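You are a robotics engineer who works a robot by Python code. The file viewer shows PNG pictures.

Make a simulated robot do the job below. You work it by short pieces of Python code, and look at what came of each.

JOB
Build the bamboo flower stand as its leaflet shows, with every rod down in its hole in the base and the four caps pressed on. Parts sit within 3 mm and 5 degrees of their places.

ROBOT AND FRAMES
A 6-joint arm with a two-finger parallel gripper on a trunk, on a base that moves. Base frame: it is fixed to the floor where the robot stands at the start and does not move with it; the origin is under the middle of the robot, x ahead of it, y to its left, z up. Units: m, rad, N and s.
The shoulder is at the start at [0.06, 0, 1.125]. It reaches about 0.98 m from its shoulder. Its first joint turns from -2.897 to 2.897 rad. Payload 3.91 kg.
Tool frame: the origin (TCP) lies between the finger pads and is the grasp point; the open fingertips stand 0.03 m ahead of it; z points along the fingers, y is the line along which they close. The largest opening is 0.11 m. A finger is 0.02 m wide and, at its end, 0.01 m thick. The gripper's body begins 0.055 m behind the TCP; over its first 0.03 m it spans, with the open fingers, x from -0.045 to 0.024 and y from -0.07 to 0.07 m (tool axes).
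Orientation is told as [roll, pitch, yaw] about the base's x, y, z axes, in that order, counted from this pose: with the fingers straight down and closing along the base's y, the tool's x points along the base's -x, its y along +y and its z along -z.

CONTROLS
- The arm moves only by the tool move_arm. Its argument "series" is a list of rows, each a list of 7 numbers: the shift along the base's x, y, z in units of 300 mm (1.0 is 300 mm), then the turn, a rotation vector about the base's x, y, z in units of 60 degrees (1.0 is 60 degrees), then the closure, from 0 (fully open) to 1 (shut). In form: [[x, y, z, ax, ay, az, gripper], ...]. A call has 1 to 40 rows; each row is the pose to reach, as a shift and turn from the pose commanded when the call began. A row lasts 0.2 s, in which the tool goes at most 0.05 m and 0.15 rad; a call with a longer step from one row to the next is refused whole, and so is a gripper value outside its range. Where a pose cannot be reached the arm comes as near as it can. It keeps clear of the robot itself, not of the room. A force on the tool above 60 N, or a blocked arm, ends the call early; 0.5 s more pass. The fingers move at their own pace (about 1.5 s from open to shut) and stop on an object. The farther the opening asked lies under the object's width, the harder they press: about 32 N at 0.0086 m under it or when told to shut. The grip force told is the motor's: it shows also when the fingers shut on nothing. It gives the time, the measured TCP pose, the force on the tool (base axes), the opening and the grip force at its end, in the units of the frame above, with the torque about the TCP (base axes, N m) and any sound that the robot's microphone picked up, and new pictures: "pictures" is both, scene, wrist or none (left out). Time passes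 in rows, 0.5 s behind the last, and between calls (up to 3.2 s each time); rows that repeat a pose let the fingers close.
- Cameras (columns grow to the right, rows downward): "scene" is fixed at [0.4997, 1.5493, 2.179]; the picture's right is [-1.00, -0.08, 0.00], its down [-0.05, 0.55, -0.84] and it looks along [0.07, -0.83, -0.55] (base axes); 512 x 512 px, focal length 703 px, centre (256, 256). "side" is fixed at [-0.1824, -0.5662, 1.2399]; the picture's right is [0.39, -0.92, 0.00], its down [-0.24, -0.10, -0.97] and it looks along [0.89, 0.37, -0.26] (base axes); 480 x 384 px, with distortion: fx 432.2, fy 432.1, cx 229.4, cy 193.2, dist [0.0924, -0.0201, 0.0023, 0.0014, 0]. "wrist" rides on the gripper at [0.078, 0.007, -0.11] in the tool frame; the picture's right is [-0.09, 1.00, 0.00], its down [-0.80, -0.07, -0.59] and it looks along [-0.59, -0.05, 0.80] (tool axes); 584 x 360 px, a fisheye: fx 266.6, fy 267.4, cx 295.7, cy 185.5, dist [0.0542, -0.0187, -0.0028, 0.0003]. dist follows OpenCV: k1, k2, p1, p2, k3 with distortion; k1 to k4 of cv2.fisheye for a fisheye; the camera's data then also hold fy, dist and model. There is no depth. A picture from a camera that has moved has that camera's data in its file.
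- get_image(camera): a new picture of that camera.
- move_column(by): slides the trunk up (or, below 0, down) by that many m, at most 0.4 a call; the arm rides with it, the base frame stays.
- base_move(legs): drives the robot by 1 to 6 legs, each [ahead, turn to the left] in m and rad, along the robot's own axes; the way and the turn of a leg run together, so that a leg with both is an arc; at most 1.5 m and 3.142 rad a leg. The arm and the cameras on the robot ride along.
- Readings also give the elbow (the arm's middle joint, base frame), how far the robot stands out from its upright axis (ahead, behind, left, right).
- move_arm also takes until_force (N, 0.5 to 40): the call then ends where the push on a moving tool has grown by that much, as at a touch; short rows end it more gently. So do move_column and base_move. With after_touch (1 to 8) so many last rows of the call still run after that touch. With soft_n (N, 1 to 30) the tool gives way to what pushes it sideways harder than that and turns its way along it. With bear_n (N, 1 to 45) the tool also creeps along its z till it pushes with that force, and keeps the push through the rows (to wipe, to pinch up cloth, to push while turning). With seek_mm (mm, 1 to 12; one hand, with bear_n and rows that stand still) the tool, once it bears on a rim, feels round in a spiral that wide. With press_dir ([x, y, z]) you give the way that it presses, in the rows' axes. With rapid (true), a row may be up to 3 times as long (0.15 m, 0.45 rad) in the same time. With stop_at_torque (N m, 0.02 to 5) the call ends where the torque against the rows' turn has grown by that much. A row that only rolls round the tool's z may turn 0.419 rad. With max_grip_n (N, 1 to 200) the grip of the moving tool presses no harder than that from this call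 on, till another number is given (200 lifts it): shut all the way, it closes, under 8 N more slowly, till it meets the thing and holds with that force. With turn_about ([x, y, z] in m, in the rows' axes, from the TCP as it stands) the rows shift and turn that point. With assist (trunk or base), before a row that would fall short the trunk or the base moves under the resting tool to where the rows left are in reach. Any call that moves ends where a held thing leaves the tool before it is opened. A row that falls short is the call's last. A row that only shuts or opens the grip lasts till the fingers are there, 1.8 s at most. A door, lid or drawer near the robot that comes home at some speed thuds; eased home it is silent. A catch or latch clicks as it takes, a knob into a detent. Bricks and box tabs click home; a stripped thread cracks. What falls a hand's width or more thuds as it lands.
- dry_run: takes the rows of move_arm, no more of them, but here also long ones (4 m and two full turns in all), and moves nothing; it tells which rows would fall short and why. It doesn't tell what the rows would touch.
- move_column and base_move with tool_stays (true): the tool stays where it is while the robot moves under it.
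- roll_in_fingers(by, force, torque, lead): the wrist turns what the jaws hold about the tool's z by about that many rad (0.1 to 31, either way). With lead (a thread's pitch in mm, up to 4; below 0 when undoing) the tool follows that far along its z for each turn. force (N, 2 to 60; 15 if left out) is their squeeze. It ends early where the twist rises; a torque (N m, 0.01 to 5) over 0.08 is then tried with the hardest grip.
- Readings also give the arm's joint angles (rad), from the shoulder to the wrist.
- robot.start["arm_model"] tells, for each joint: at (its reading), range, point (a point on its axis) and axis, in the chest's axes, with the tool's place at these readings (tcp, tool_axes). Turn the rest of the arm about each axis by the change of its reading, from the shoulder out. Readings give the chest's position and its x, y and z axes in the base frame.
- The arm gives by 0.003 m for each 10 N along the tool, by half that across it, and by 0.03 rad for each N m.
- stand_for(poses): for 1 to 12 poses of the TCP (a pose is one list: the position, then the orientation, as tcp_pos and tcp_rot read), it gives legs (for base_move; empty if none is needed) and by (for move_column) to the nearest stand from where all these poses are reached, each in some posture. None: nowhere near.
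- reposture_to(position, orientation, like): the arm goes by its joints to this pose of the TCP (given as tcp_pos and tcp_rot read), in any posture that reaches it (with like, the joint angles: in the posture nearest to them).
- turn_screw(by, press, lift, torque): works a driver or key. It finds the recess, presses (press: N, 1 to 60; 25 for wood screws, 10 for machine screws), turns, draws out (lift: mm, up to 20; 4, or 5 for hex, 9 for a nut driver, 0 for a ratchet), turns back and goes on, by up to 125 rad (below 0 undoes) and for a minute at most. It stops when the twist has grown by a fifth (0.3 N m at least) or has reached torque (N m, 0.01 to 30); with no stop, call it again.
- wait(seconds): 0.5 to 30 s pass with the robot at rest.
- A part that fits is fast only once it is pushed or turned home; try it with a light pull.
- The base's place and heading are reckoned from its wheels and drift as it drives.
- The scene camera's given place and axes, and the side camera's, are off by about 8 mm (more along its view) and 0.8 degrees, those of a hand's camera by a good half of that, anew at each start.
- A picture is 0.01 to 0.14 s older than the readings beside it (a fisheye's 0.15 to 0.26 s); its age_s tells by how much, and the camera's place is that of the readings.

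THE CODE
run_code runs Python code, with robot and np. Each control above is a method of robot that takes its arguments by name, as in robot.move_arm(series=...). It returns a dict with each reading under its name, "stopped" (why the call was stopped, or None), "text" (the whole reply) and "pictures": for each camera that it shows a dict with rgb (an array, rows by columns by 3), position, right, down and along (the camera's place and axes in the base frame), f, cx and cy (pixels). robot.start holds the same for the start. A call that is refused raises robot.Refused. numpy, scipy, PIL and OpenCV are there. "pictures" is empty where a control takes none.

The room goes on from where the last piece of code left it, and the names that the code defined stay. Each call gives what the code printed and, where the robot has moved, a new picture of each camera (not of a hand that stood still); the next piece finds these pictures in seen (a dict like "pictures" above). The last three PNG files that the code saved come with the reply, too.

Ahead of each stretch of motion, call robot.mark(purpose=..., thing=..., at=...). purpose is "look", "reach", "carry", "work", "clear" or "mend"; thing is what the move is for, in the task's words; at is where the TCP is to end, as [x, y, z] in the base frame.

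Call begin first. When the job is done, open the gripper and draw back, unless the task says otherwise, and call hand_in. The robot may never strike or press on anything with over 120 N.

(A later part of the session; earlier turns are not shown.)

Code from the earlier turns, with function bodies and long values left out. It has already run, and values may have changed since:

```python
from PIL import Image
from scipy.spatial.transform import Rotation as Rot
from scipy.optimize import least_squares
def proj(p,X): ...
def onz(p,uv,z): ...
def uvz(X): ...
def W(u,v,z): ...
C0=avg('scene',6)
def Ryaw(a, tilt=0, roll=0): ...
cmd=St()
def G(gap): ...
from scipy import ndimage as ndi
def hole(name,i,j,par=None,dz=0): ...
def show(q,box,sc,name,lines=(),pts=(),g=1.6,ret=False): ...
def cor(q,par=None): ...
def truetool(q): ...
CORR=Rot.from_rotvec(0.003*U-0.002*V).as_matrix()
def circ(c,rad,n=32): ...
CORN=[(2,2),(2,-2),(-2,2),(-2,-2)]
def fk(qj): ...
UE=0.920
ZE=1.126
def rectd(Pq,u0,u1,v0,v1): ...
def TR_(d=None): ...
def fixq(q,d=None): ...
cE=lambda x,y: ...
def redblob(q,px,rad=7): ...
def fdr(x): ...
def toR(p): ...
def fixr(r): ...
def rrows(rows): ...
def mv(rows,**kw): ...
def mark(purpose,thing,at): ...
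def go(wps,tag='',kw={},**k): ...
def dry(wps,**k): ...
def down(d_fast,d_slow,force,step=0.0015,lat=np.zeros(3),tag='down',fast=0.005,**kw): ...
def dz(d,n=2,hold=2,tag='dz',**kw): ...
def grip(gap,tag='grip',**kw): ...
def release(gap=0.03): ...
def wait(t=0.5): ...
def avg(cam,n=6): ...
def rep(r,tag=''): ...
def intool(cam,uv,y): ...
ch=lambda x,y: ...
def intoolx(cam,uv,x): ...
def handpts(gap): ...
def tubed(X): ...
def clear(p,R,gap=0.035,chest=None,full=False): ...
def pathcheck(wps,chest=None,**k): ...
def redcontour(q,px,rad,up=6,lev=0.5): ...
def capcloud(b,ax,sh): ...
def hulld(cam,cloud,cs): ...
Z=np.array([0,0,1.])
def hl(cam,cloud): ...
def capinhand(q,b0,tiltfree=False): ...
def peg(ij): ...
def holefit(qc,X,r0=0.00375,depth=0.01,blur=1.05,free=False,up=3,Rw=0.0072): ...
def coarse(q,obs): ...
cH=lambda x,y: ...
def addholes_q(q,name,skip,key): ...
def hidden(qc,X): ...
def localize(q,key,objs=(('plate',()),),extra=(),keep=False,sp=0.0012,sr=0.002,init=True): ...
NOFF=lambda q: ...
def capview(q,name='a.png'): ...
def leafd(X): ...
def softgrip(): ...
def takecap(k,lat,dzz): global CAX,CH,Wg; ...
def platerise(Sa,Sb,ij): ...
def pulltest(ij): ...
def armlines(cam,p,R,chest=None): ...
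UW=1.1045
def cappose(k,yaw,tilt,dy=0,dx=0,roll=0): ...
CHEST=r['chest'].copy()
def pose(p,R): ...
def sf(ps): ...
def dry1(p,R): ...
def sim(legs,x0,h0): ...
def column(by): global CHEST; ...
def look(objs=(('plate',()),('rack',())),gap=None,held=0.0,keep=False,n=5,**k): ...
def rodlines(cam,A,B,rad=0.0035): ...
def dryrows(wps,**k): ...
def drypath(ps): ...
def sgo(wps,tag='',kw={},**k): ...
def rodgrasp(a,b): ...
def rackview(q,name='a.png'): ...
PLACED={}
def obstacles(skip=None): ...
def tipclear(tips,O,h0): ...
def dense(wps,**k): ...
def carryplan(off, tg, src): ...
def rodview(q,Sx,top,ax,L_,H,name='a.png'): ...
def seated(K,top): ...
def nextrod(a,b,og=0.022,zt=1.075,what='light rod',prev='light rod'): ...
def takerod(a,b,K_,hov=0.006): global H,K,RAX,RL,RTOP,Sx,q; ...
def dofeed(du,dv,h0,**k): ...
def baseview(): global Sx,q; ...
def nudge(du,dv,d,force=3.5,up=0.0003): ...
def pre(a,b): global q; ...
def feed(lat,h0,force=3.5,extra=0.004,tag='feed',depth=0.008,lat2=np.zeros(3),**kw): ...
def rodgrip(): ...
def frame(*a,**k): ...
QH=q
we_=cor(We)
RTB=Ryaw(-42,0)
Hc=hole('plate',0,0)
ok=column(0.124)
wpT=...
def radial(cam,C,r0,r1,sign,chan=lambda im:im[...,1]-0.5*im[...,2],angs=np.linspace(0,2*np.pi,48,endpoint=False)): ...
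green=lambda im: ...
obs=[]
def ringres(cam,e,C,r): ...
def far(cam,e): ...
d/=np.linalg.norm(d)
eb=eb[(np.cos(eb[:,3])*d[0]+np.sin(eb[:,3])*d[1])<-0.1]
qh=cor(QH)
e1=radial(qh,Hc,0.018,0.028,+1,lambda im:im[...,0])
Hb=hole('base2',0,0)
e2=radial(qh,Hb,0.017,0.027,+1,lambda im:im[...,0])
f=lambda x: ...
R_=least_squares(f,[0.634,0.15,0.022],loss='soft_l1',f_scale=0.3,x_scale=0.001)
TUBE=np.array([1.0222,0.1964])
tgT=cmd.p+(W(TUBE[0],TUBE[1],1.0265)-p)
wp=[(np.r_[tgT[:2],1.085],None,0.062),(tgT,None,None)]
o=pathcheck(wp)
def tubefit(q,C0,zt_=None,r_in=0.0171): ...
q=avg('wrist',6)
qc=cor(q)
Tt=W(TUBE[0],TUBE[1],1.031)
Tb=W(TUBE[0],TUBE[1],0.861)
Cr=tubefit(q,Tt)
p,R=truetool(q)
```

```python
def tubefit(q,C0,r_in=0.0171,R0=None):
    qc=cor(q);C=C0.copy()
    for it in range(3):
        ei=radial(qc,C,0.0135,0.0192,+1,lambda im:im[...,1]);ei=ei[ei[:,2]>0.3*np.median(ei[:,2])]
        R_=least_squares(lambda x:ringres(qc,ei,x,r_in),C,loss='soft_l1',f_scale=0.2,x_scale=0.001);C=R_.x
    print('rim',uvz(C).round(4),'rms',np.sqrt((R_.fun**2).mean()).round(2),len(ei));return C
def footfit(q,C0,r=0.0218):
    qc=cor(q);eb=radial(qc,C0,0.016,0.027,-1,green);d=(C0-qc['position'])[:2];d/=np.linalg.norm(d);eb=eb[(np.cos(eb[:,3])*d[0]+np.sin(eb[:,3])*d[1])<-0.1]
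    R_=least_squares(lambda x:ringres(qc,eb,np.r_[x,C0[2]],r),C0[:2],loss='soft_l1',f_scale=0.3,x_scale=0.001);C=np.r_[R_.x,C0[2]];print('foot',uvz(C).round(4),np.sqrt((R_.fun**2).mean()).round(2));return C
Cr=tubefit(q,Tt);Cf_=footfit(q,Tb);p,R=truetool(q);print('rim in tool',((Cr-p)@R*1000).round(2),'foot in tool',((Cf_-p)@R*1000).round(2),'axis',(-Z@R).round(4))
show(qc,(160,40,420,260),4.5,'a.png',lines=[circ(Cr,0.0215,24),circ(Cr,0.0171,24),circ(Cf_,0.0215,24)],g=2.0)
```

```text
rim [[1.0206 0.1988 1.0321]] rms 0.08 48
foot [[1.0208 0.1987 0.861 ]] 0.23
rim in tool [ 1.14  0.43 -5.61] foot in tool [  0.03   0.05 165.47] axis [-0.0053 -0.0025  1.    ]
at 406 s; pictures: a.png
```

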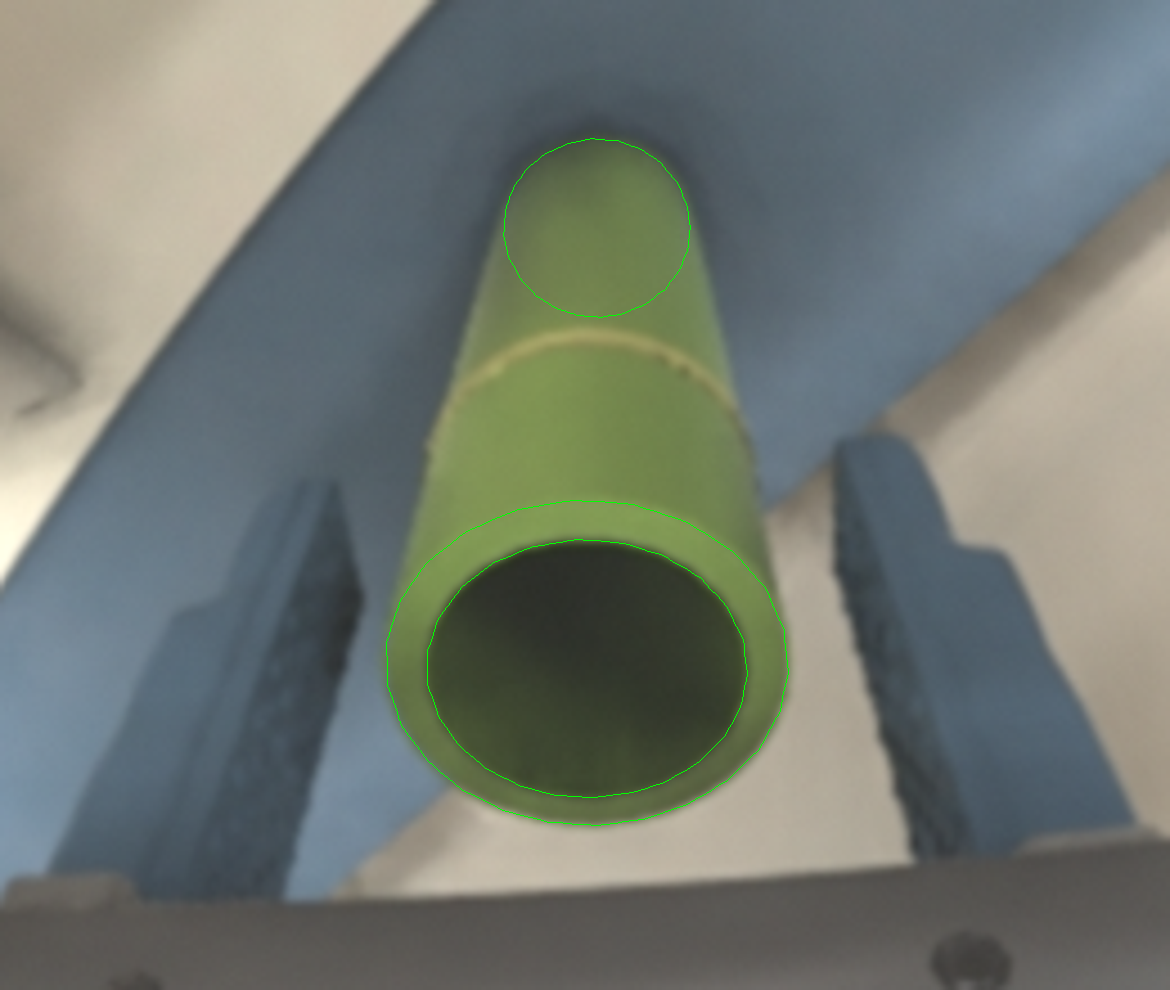

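```python
r=mv([[0,0,0,0,0,0,G(0.050)],[0,0,0,0,0,0,G(0.036)],[0,0,0,0,0,0,G(0.036)]],max_grip_n=15);cmd.gap=0.036;rep(r,'grip')
q=avg('wrist',6);QT3=q;qc=cor(q)
Cr=tubefit(q,Cr);Cf_=footfit(q,Cf_);p,R=truetool(q);TT=(Cr-p)@R;TB=(Cf_-p)@R;print('rim in tool',(TT*1000).round(2),'foot in tool',(TB*1000).round(2),'axis',(-Z@R).round(4))
show(qc,(160,40,420,260),4.5,'a.png',lines=[circ(Cr,0.0215,24),circ(Cr,0.0171,24),circ(Cf_,0.0215,24)],g=2.0)
```

```text
grip t=407.9 uvz=[1.0205 0.1961 1.0272] dcmd=[-1.2 -0.5  0.4] drot=[ 5.  -1.1 -2.5] F=[0.1 0.1 0. ] T=[-0.02 -0.01 -0.03] gap=0.043 gf=12.7 chest=1.0802 stop=None
    ['mean force: [-0.11, 0.05, -0.1]']
rim [[1.0201 0.1978 1.033 ]] rms 0.15 46
foot [[1.0219 0.1989 0.861 ]] 0.16
rim in tool [ 1.16  0.33 -6.25] foot in tool [ -0.1    0.45 165.75] axis [-0.0037 -0.0114  0.9999]
at 408 s; pictures: scene, wrist, side, a.png
```

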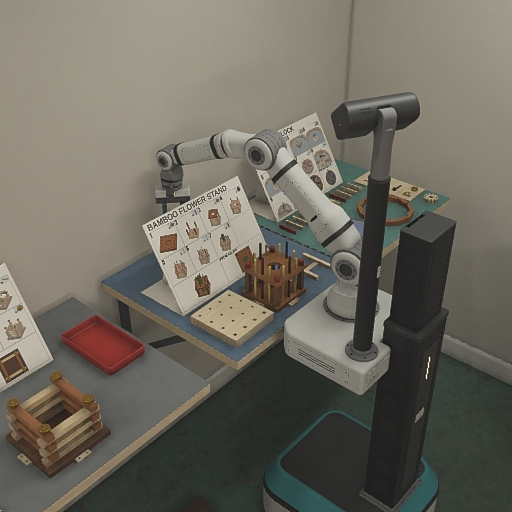

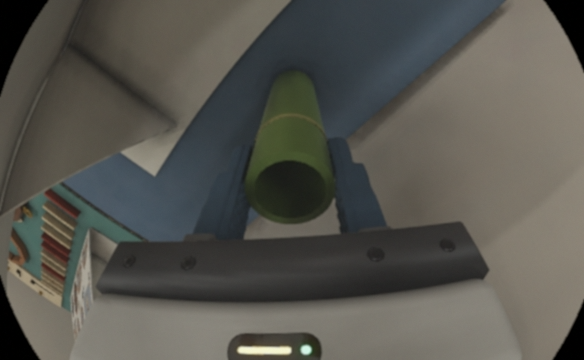

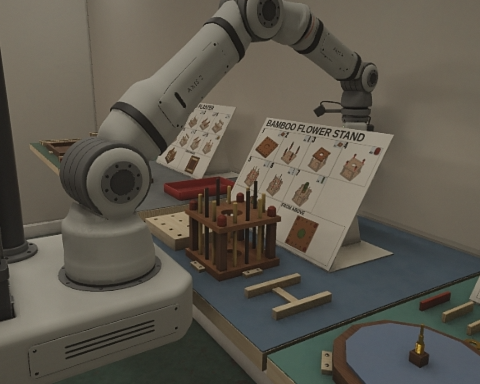

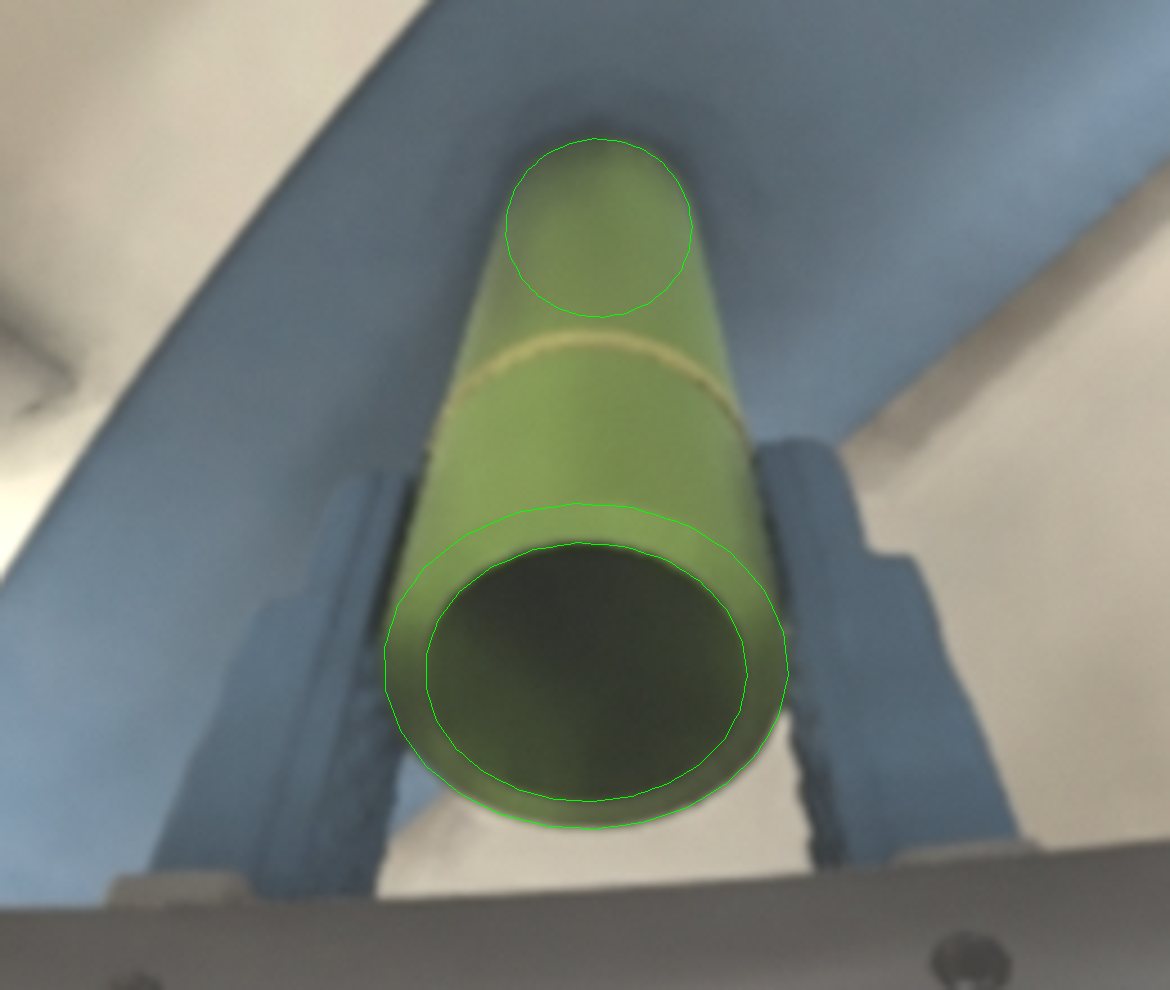

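```python
TAX=(TB-TT)/np.linalg.norm(TB-TT);TLEN=0.171
Rfix=Rot.from_rotvec(np.cross(TAX,[0,0,1])).as_matrix()
Rdes=RTB@Rfix;print((Rdes@TAX).round(4))
E=W(-0.0002,0.0005,0)
tg=Hc+[0,0,0.009]-Rdes@TB-E
wp=[(np.r_[cmd.p[:2],1.21],None,None),(W(0.975,0.192,1.325),None,None),(W(0.86,0.178,1.325),None,None),(np.r_[tg[:2],1.245],CORR@Rdes,None),(tg,None,None)]
bl=[0.06,0.045,0.05,0.05]
o=pathcheck(wp,blend=bl)
D_=dense(wp,blend=bl);ml=1;mr=1
for p_ in D_:
    ax=p_+np.outer(np.linspace(-0.006,0.166,30),[0,0,-1])
    ring=np.vstack([ax+[0.0215*np.cos(a),0.0215*np.sin(a),0] for a in np.linspace(0,6.28,12)])
    ml=min(ml,leafd(ring).min())
    for k_,z_ in PLACED.items():
        h_=hole('plate',*k_);mr=min(mr,np.hypot(max(np.linalg.norm((p_-h_)[:2])-0.025,0),max(p_[2]-0.166-z_,0)))
print('tube-leaflet',round(ml,3),'tube-rods',round(mr,3),dryrows(wp,blend=bl))
assert ml>0.018 and mr>0.018
mark('carry','green tube',tg)
sgo(wp,'carry',blend=bl,hold=3)
q=look(gap=0.043);Sx=avg('side',10);Cx=avg('scene',10)
def tubeview(name='a.png'):
    p,R=truetool(q);qc=cor(q);sc=cor(Sx);A=p+R@TT;B=p+R@TB
    print('foot-hole',(uvz(B-Hc)[0]*1000).round(2),'top-hole',(uvz(A-Hc)[0]*1000).round(2))
    c=proj(sc,Hc)[0].astype(int)
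    a=show(qc,(245,45,345,145),8,None,lines=[circ(B,0.0215,36),(circ(Hc,0.0222,36),'cyan')],g=2.0,ret=True)
    b=show(sc,(c[0]-25,c[1]-40,c[0]+25,c[1]+10),16,None,lines=rodlines(sc,A,B,0.0215)+[circ(B,0.0215,36),(circ(Hc,0.0222,36),'cyan')],g=1.9,ret=True)
    Image.fromarray(np.hstack([a,b])).save(name)
    a=show(qc,(245,45,345,145),8,None,g=2.0,ret=True);b=show(sc,(c[0]-25,c[1]-40,c[0]+25,c[1]+10),16,None,g=1.9,ret=True)
    Image.fromarray(np.hstack([a,b])).save('b.png')
tubeview()
```

```text
[ 0. -0. -1.]
24 rows; ik 0.0 min arm/hand/wall/tube [108.  26.  25.   0.] [0 0 0 0]
tube-leaflet 0.032 tube-rods 0.032 (True, 'every row is in reach')
carry t=413.4 uvz=[0.6319 0.1461 1.1412] dcmd=[-2.8 -2.   0.3] drot=[ 4.4  0.3 -1.5] F=[-0.1  0.1 -0.1] T=[-0.03  0.    0.  ] gap=0.043 gf=12.6 chest=1.0802 stop=None
    ['mean force: [0.17, -0.14, -0.73]']
W92 3 pts rms 0.07 max 0.11 true [0.6339 0.1467 1.1407] true-cmd [-0.86 -1.41 -0.17] [ 3.3  0.2 -4.6]
foot-hole [-0.36 -0.86  8.84] top-hole [ -0.67  -1.95 180.84]
at 413 s; pictures: scene, wrist, side, a.png, b.png
```

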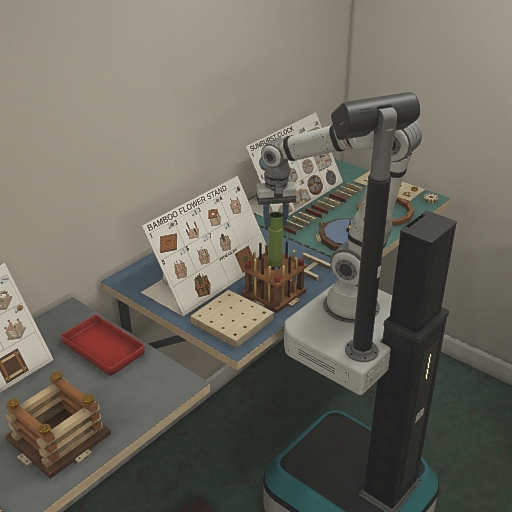

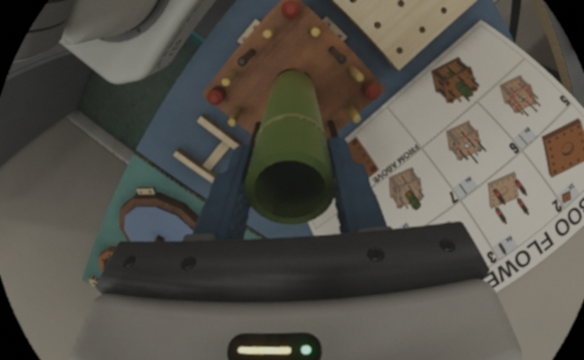

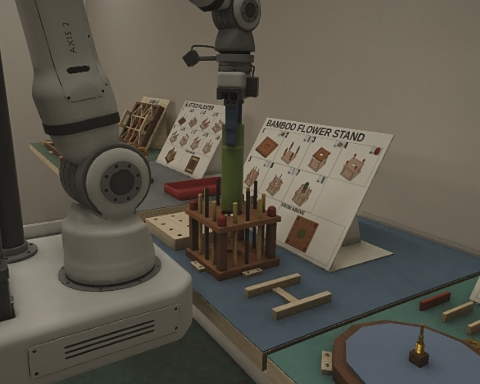

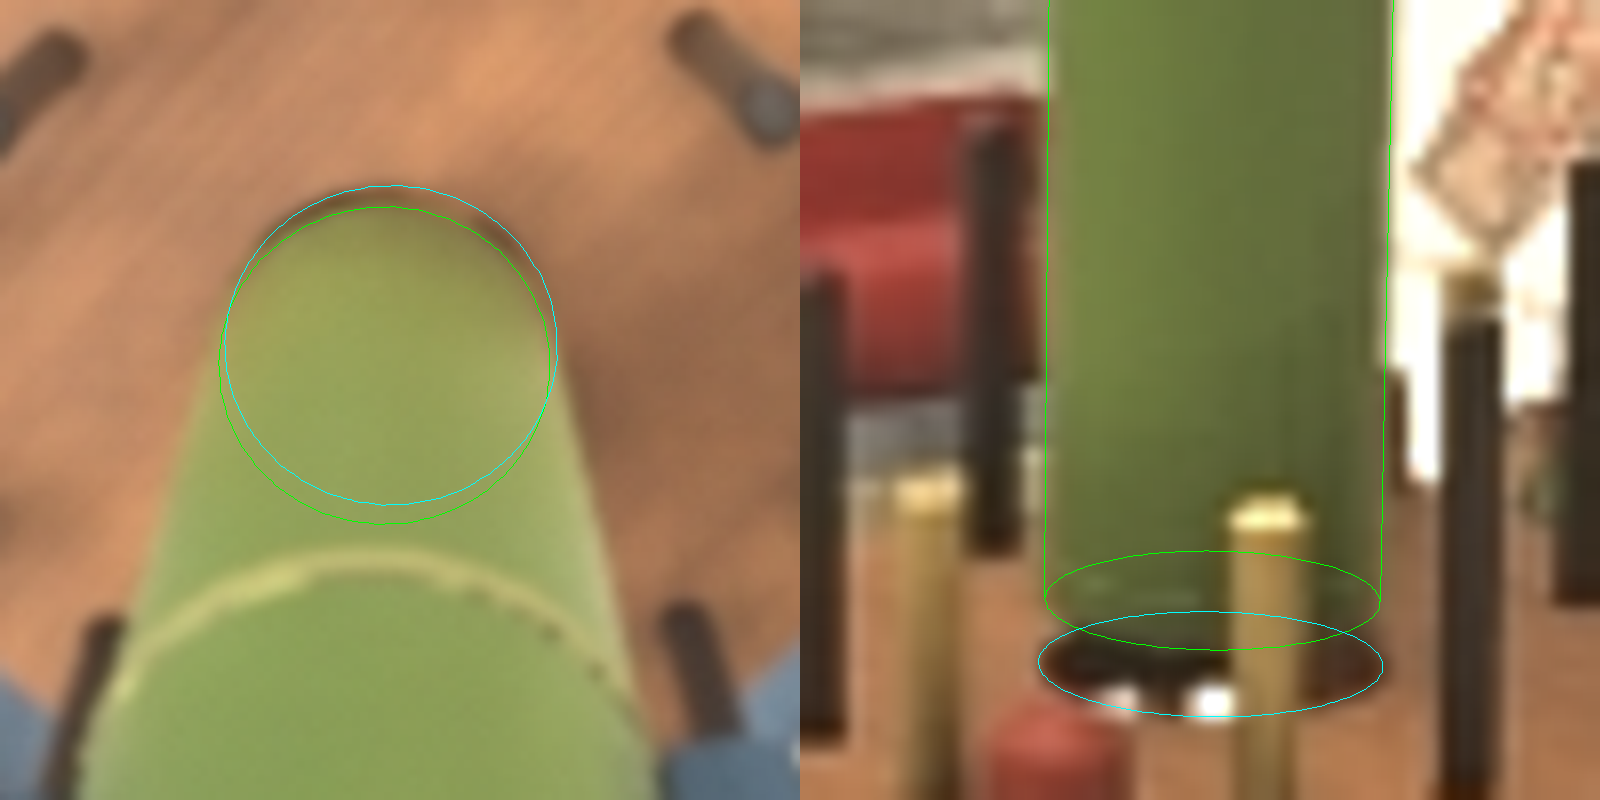

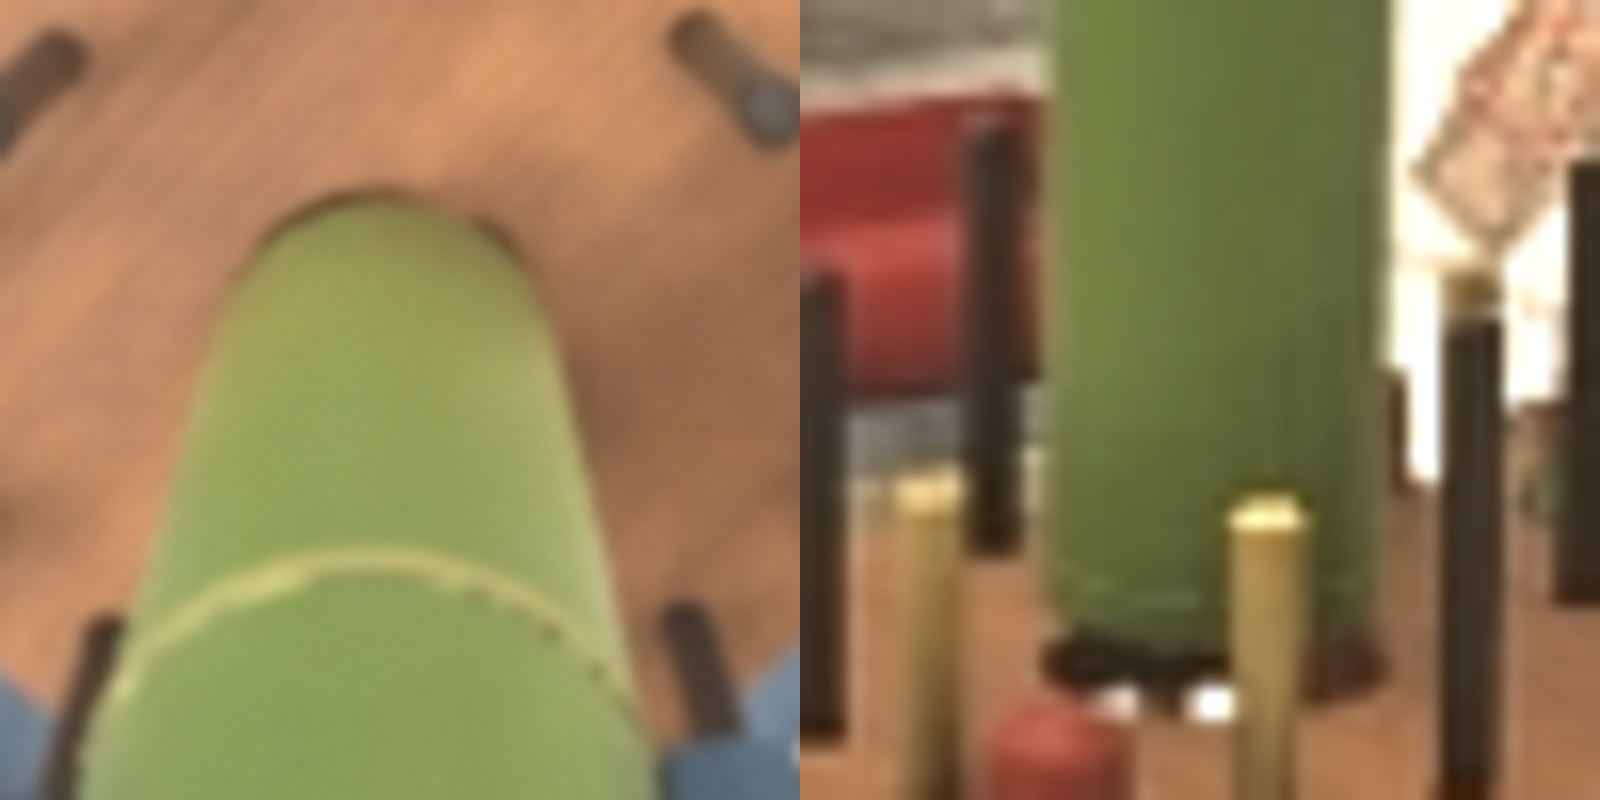

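```python
lat=W(0.0001,0.0001,0);lat2=W(-0.0003,-0.0006,0)
mark('work','green tube',cmd.p+lat+lat2+[0,0,-0.107])
r=feed(lat,0.0088,force=5,depth=0.008,lat2=lat2)
print(r['text'][-300:])
q=look(gap=0.043);Sx=avg('side',10);Cx=avg('scene',10)
p,R=truetool(q);A=p+R@TT;B=p+R@TB;print('foot-recess',(uvz(B-Hb)[0]*1000).round(2),'top',uvz(A))
sc=cor(Sx)
show(sc,(160,140,310,290),6.5,'a.png',lines=rodlines(sc,A,B,0.0215)+[(circ(Hb,0.0222,36),'cyan')],g=1.8)
```

```text
feed t=420.6 uvz=[0.6334 0.147  1.0333] dcmd=[-1.1 -0.7  0. ] drot=[ 3.   1.6 -1.5] F=[-0.3 -0.6  0.1] T=[-0.   -0.01  0.  ] gap=0.043 gf=13.1 chest=1.0802 stop=stopped in row 34: the force on the tool changed by as much as was asked; the commanded pose now lies on the row's line, as far along as the tool got
tip z ~ 0.8674
ut: [0.378, 0.26, 0.263, 0.263]
chest position: [0.3167, -0.0867, 1.0802]
chest axes: [[0.7993, -0.6009, 0.0], [0.6009, 0.7993, 0.0], [0.0, 0.0, 1.0]]
stopped in row 34: the force on the tool changed by as much as was asked; the commanded pose now lies on the row's line, as far along as the tool got
W93 3 pts rms 0.06 max 0.11 true [0.634  0.1475 1.0342] true-cmd [-0.59 -0.14  0.9 ] [ 3.3 -0.9 -3.8]
foot-recess [-0.2   0.06 -7.46] top [[0.6334 0.1485 1.0405]]
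at 421 s; pictures: scene, wrist, side, a.png
```

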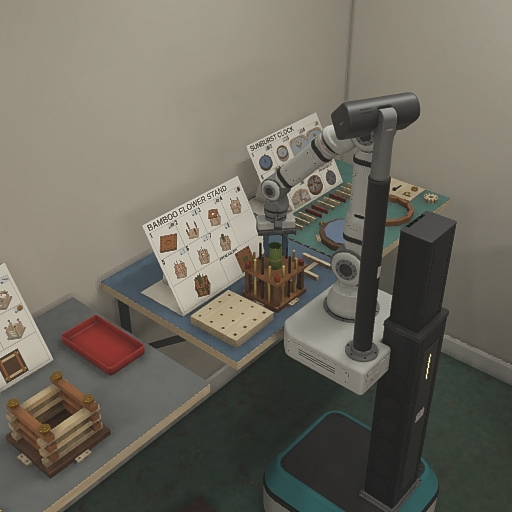

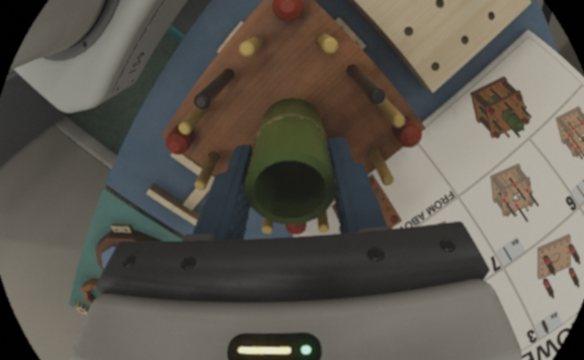

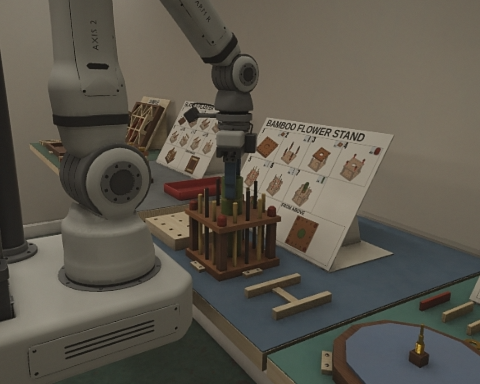

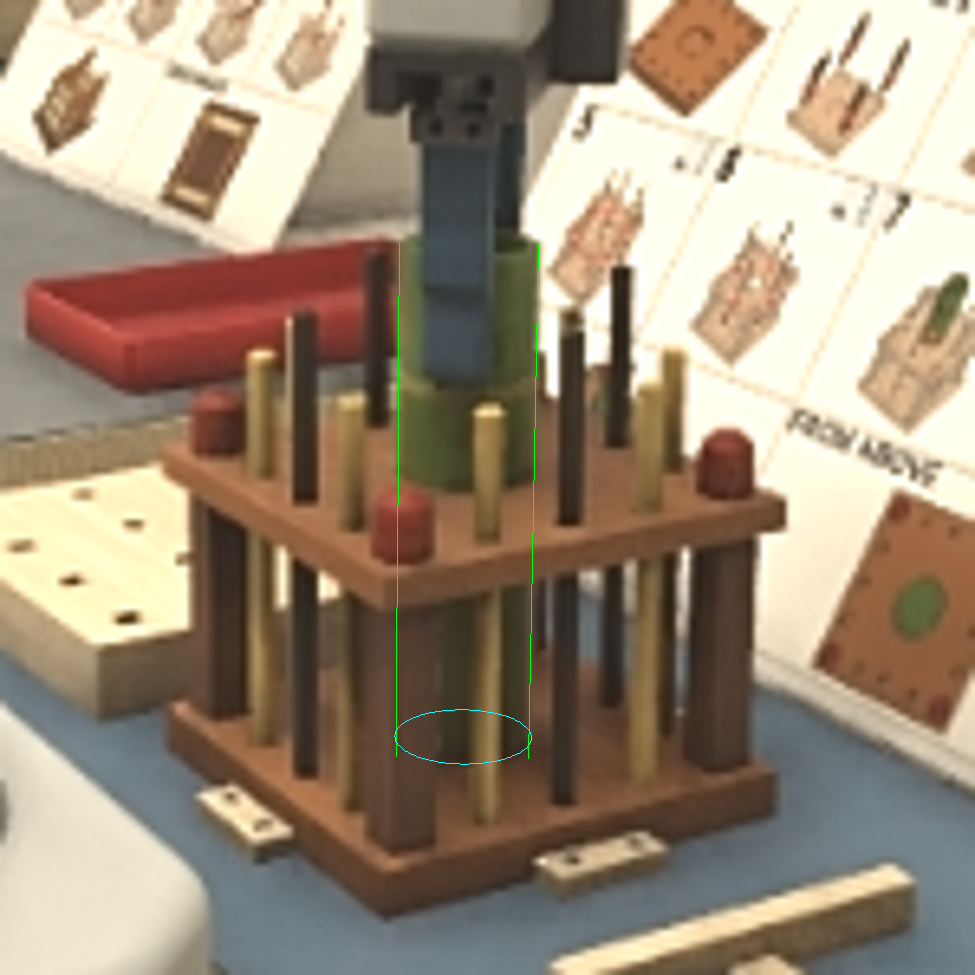

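```python
tg=cmd.p+W(0.01,0,0.16)
mark('clear','green tube',tg)
release(0.058)
wp=[(cmd.p+[0,0,0.06],None,None),(tg,None,0.09)]
sgo(wp,'clear',hold=3)
q=look(gap=0.09);Sx=avg('side',12);Cx=avg('scene',12)
def finalview(cam,box,sc_,name):
    L=[]
    for k_,z_ in PLACED.items():
        top=np.r_[hole('plate',*k_)[:2],z_];L+=[circ(top,0.0035,12),(circ(hole('base2',*k_),0.0042,12),'cyan')]
    L+=[circ(np.r_[Hc[:2],1.039],0.0215,36)]+[(circ(hole('plate',*k_),0.009,16),'yellow') for k_ in CORN]
    show(cam,box,sc_,name,lines=L,g=1.8)
finalview(cor(Sx),(178,168,290,284),9,'a.png')
c=proj(cor(Cx),Hc)[0].astype(int);finalview(cor(Cx),(c[0]-42,c[1]-32,c[0]+42,c[1]+50),12,'b.png')
finalview(cor(q),(200,0,390,160),6.5,'c.png')
```

```text
release t=421.4 uvz=[0.6334 0.147  1.0331] dcmd=[-1.1 -0.7 -0.2] drot=[ 3.   1.6 -1.5] F=[ 0.1 -0.2  0.3] T=[0.01 0.02 0.01] gap=0.0577 gf=0.1 chest=1.0802 stop=None
    ['mean force: [0.02, -0.23, 0.33]']
clear t=424.1 uvz=[0.6427 0.146  1.1936] dcmd=[-1.9 -1.7  0.3] drot=[-2.7  1.3  0.5] F=[-0.3 -0.2  1.1] T=[ 0.01 -0.01  0.02] gap=0.0903 gf=0.1 chest=1.0802 stop=None
    ['mean force: [0.18, 0.15, -0.2]']
W94 3 pts rms 0.06 max 0.1 true [0.6445 0.1462 1.1945] true-cmd [-0.04 -1.48  1.24] [-1.5 -2.5  0.5]
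at 424 s; pictures: scene, wrist, side, a.png, b.png, c.png
```

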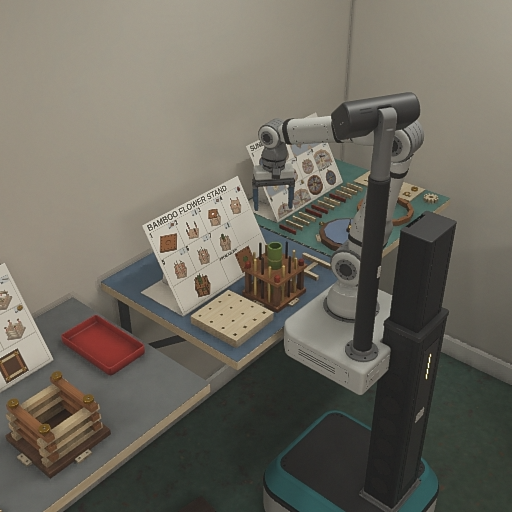

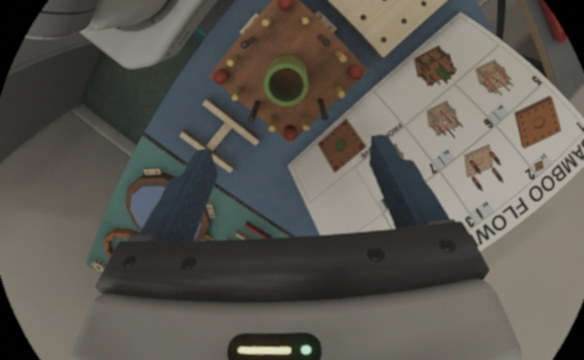

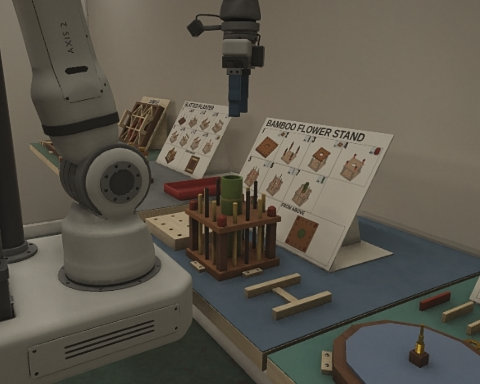

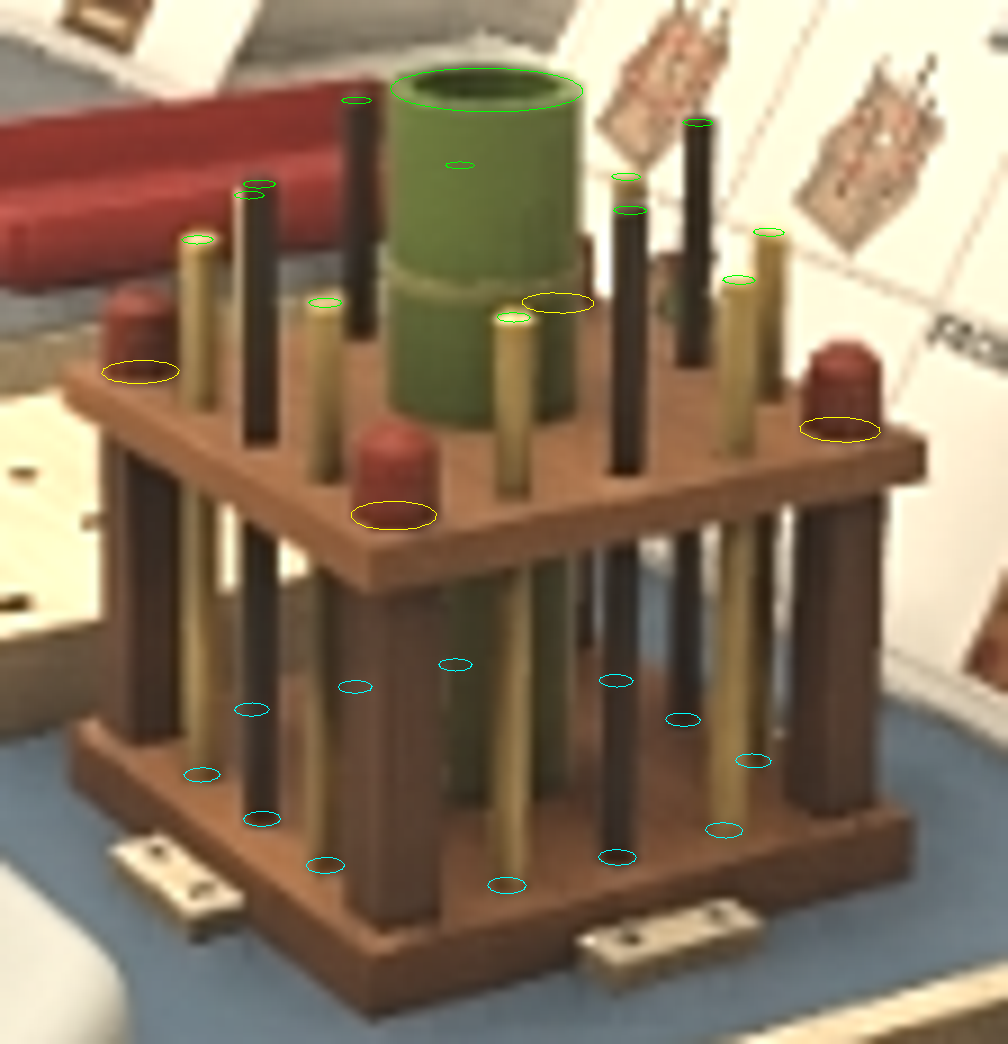

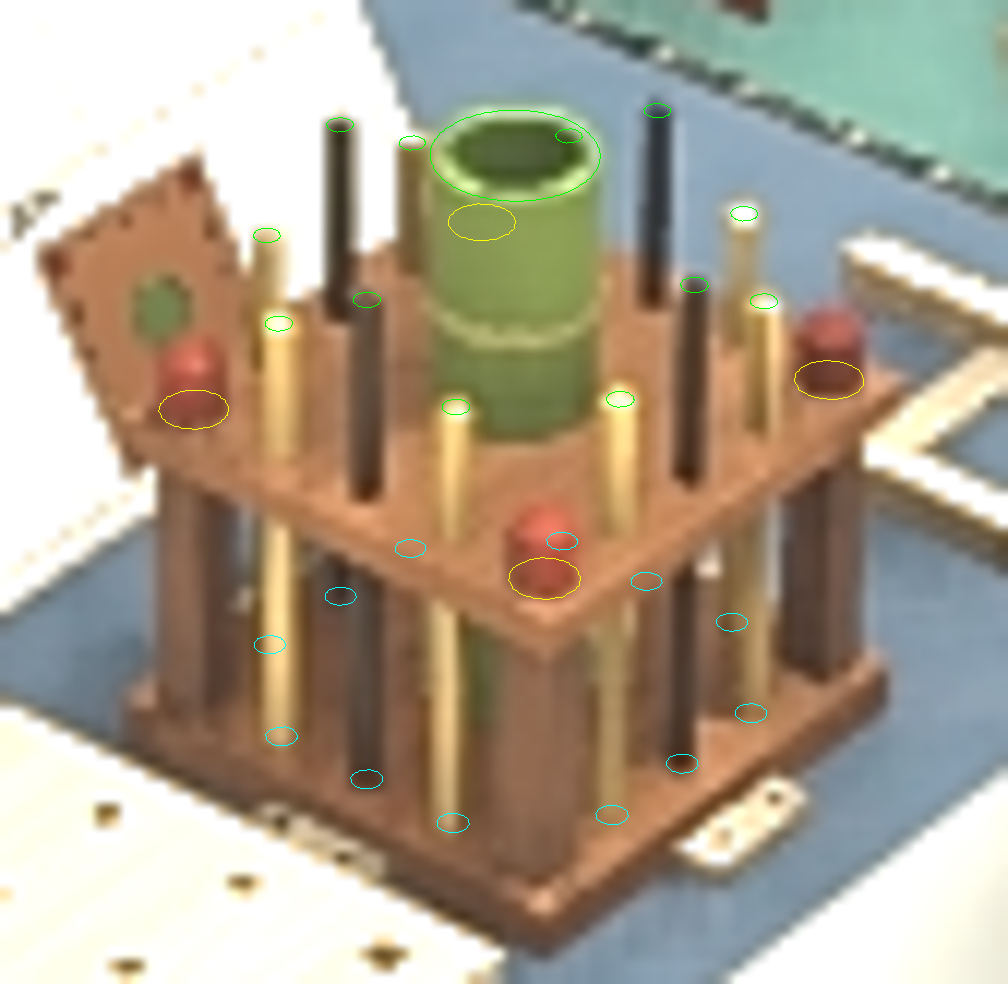

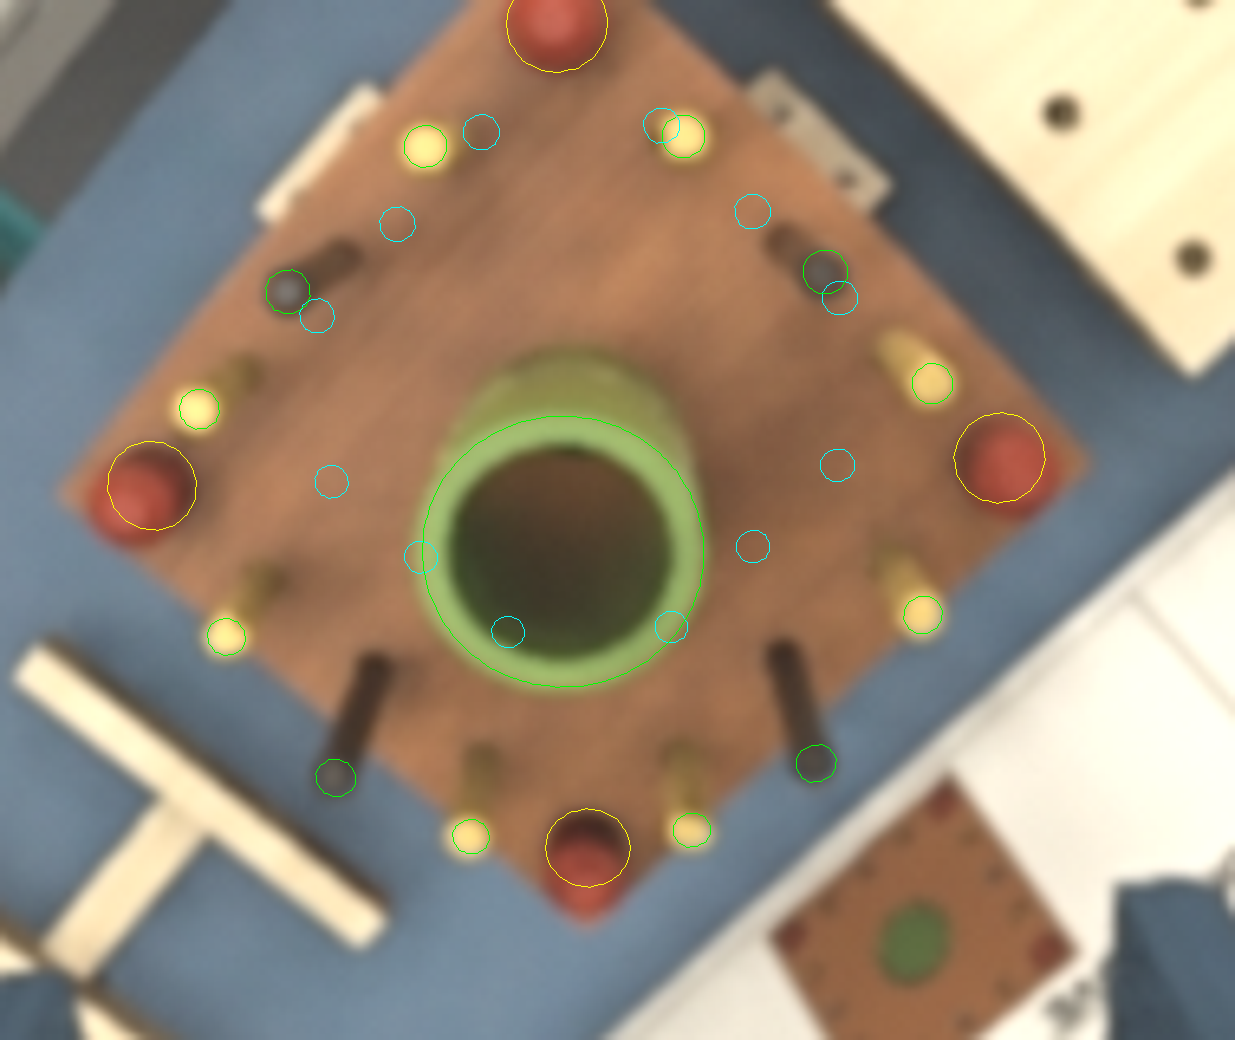

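```python
qq_=avg('wrist',10)
a=show(cor(qq_),(405,35,470,100),10,None,g=1.3,ret=True)
b=show(cor(QT3 if False else qq_),(310,113,375,178),10,None,g=1.3,ret=True)
Image.fromarray(np.hstack([a,b])).save('a.png')
a=show(cor(Cx),(90,110,460,400),3.2,'b.png',g=1.2)
Image.fromarray(np.hstack([np.array(Image.fromarray(np.clip(C0['rgb'],0,255).astype(np.uint8)).resize((768,768))),np.array(Image.fromarray(np.clip(Cx['rgb'],0,255).astype(np.uint8)).resize((768,768)))])).save('c.png')
```

```text
at 424 s; pictures: a.png, b.png, c.png
```

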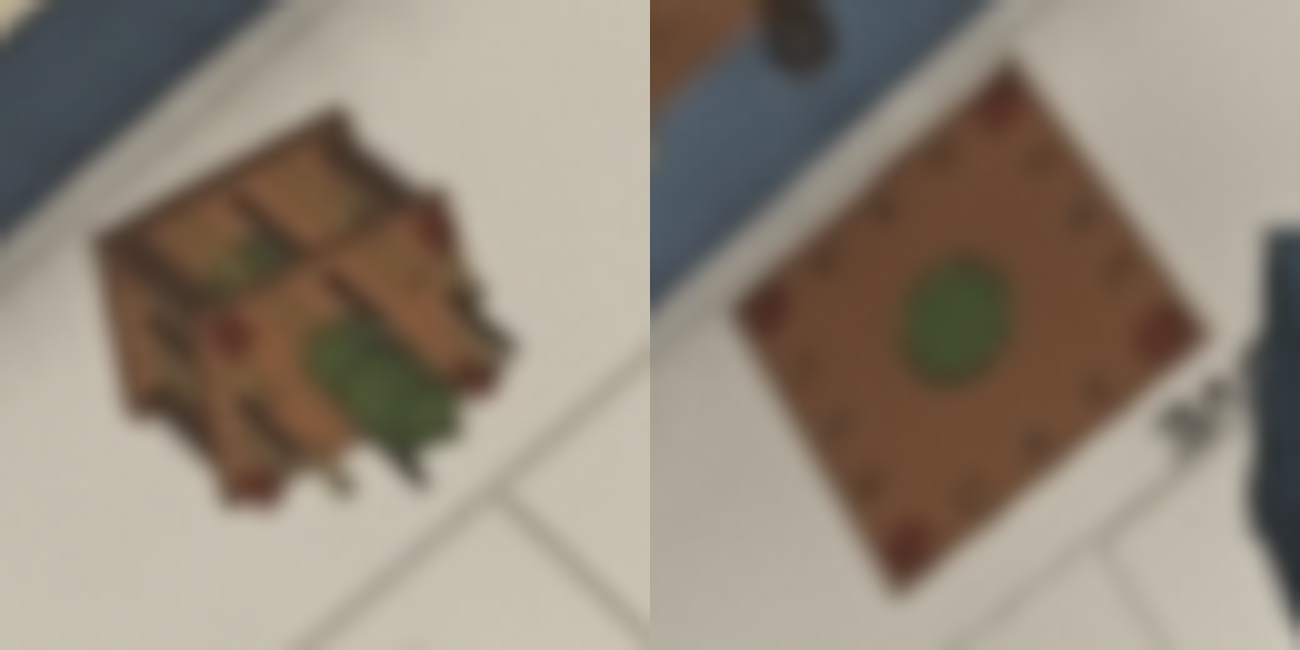

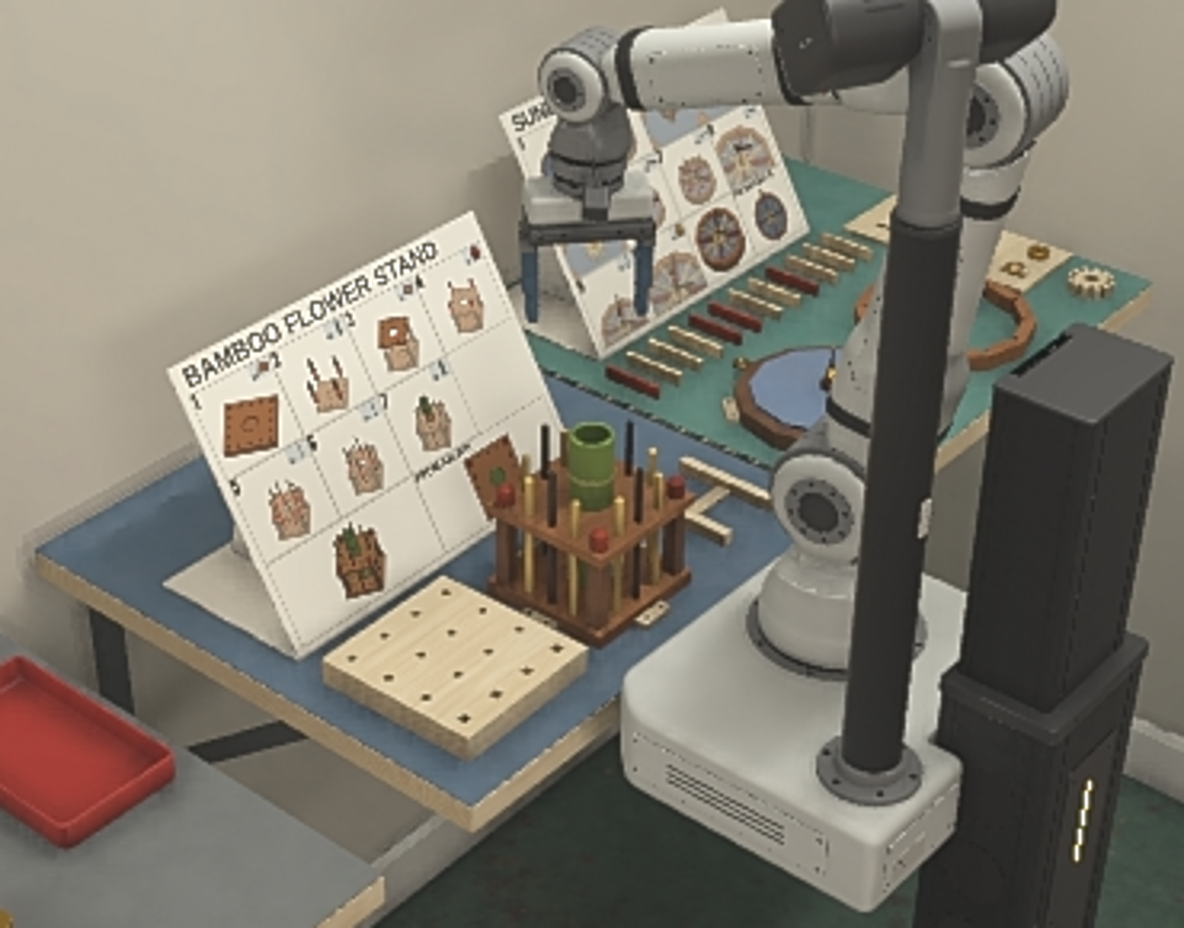

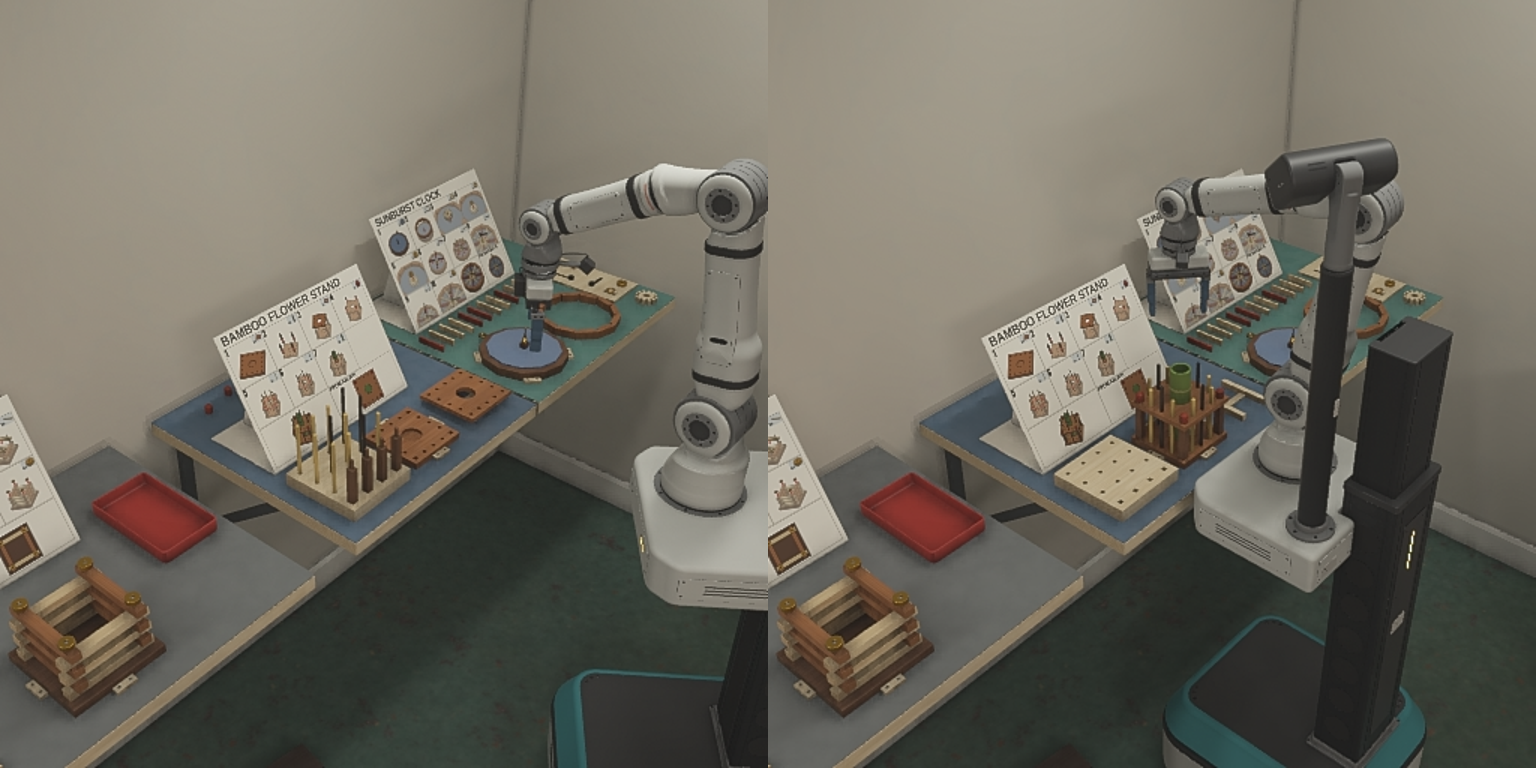

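Request:
hand_in()

```text
Handed in.
```

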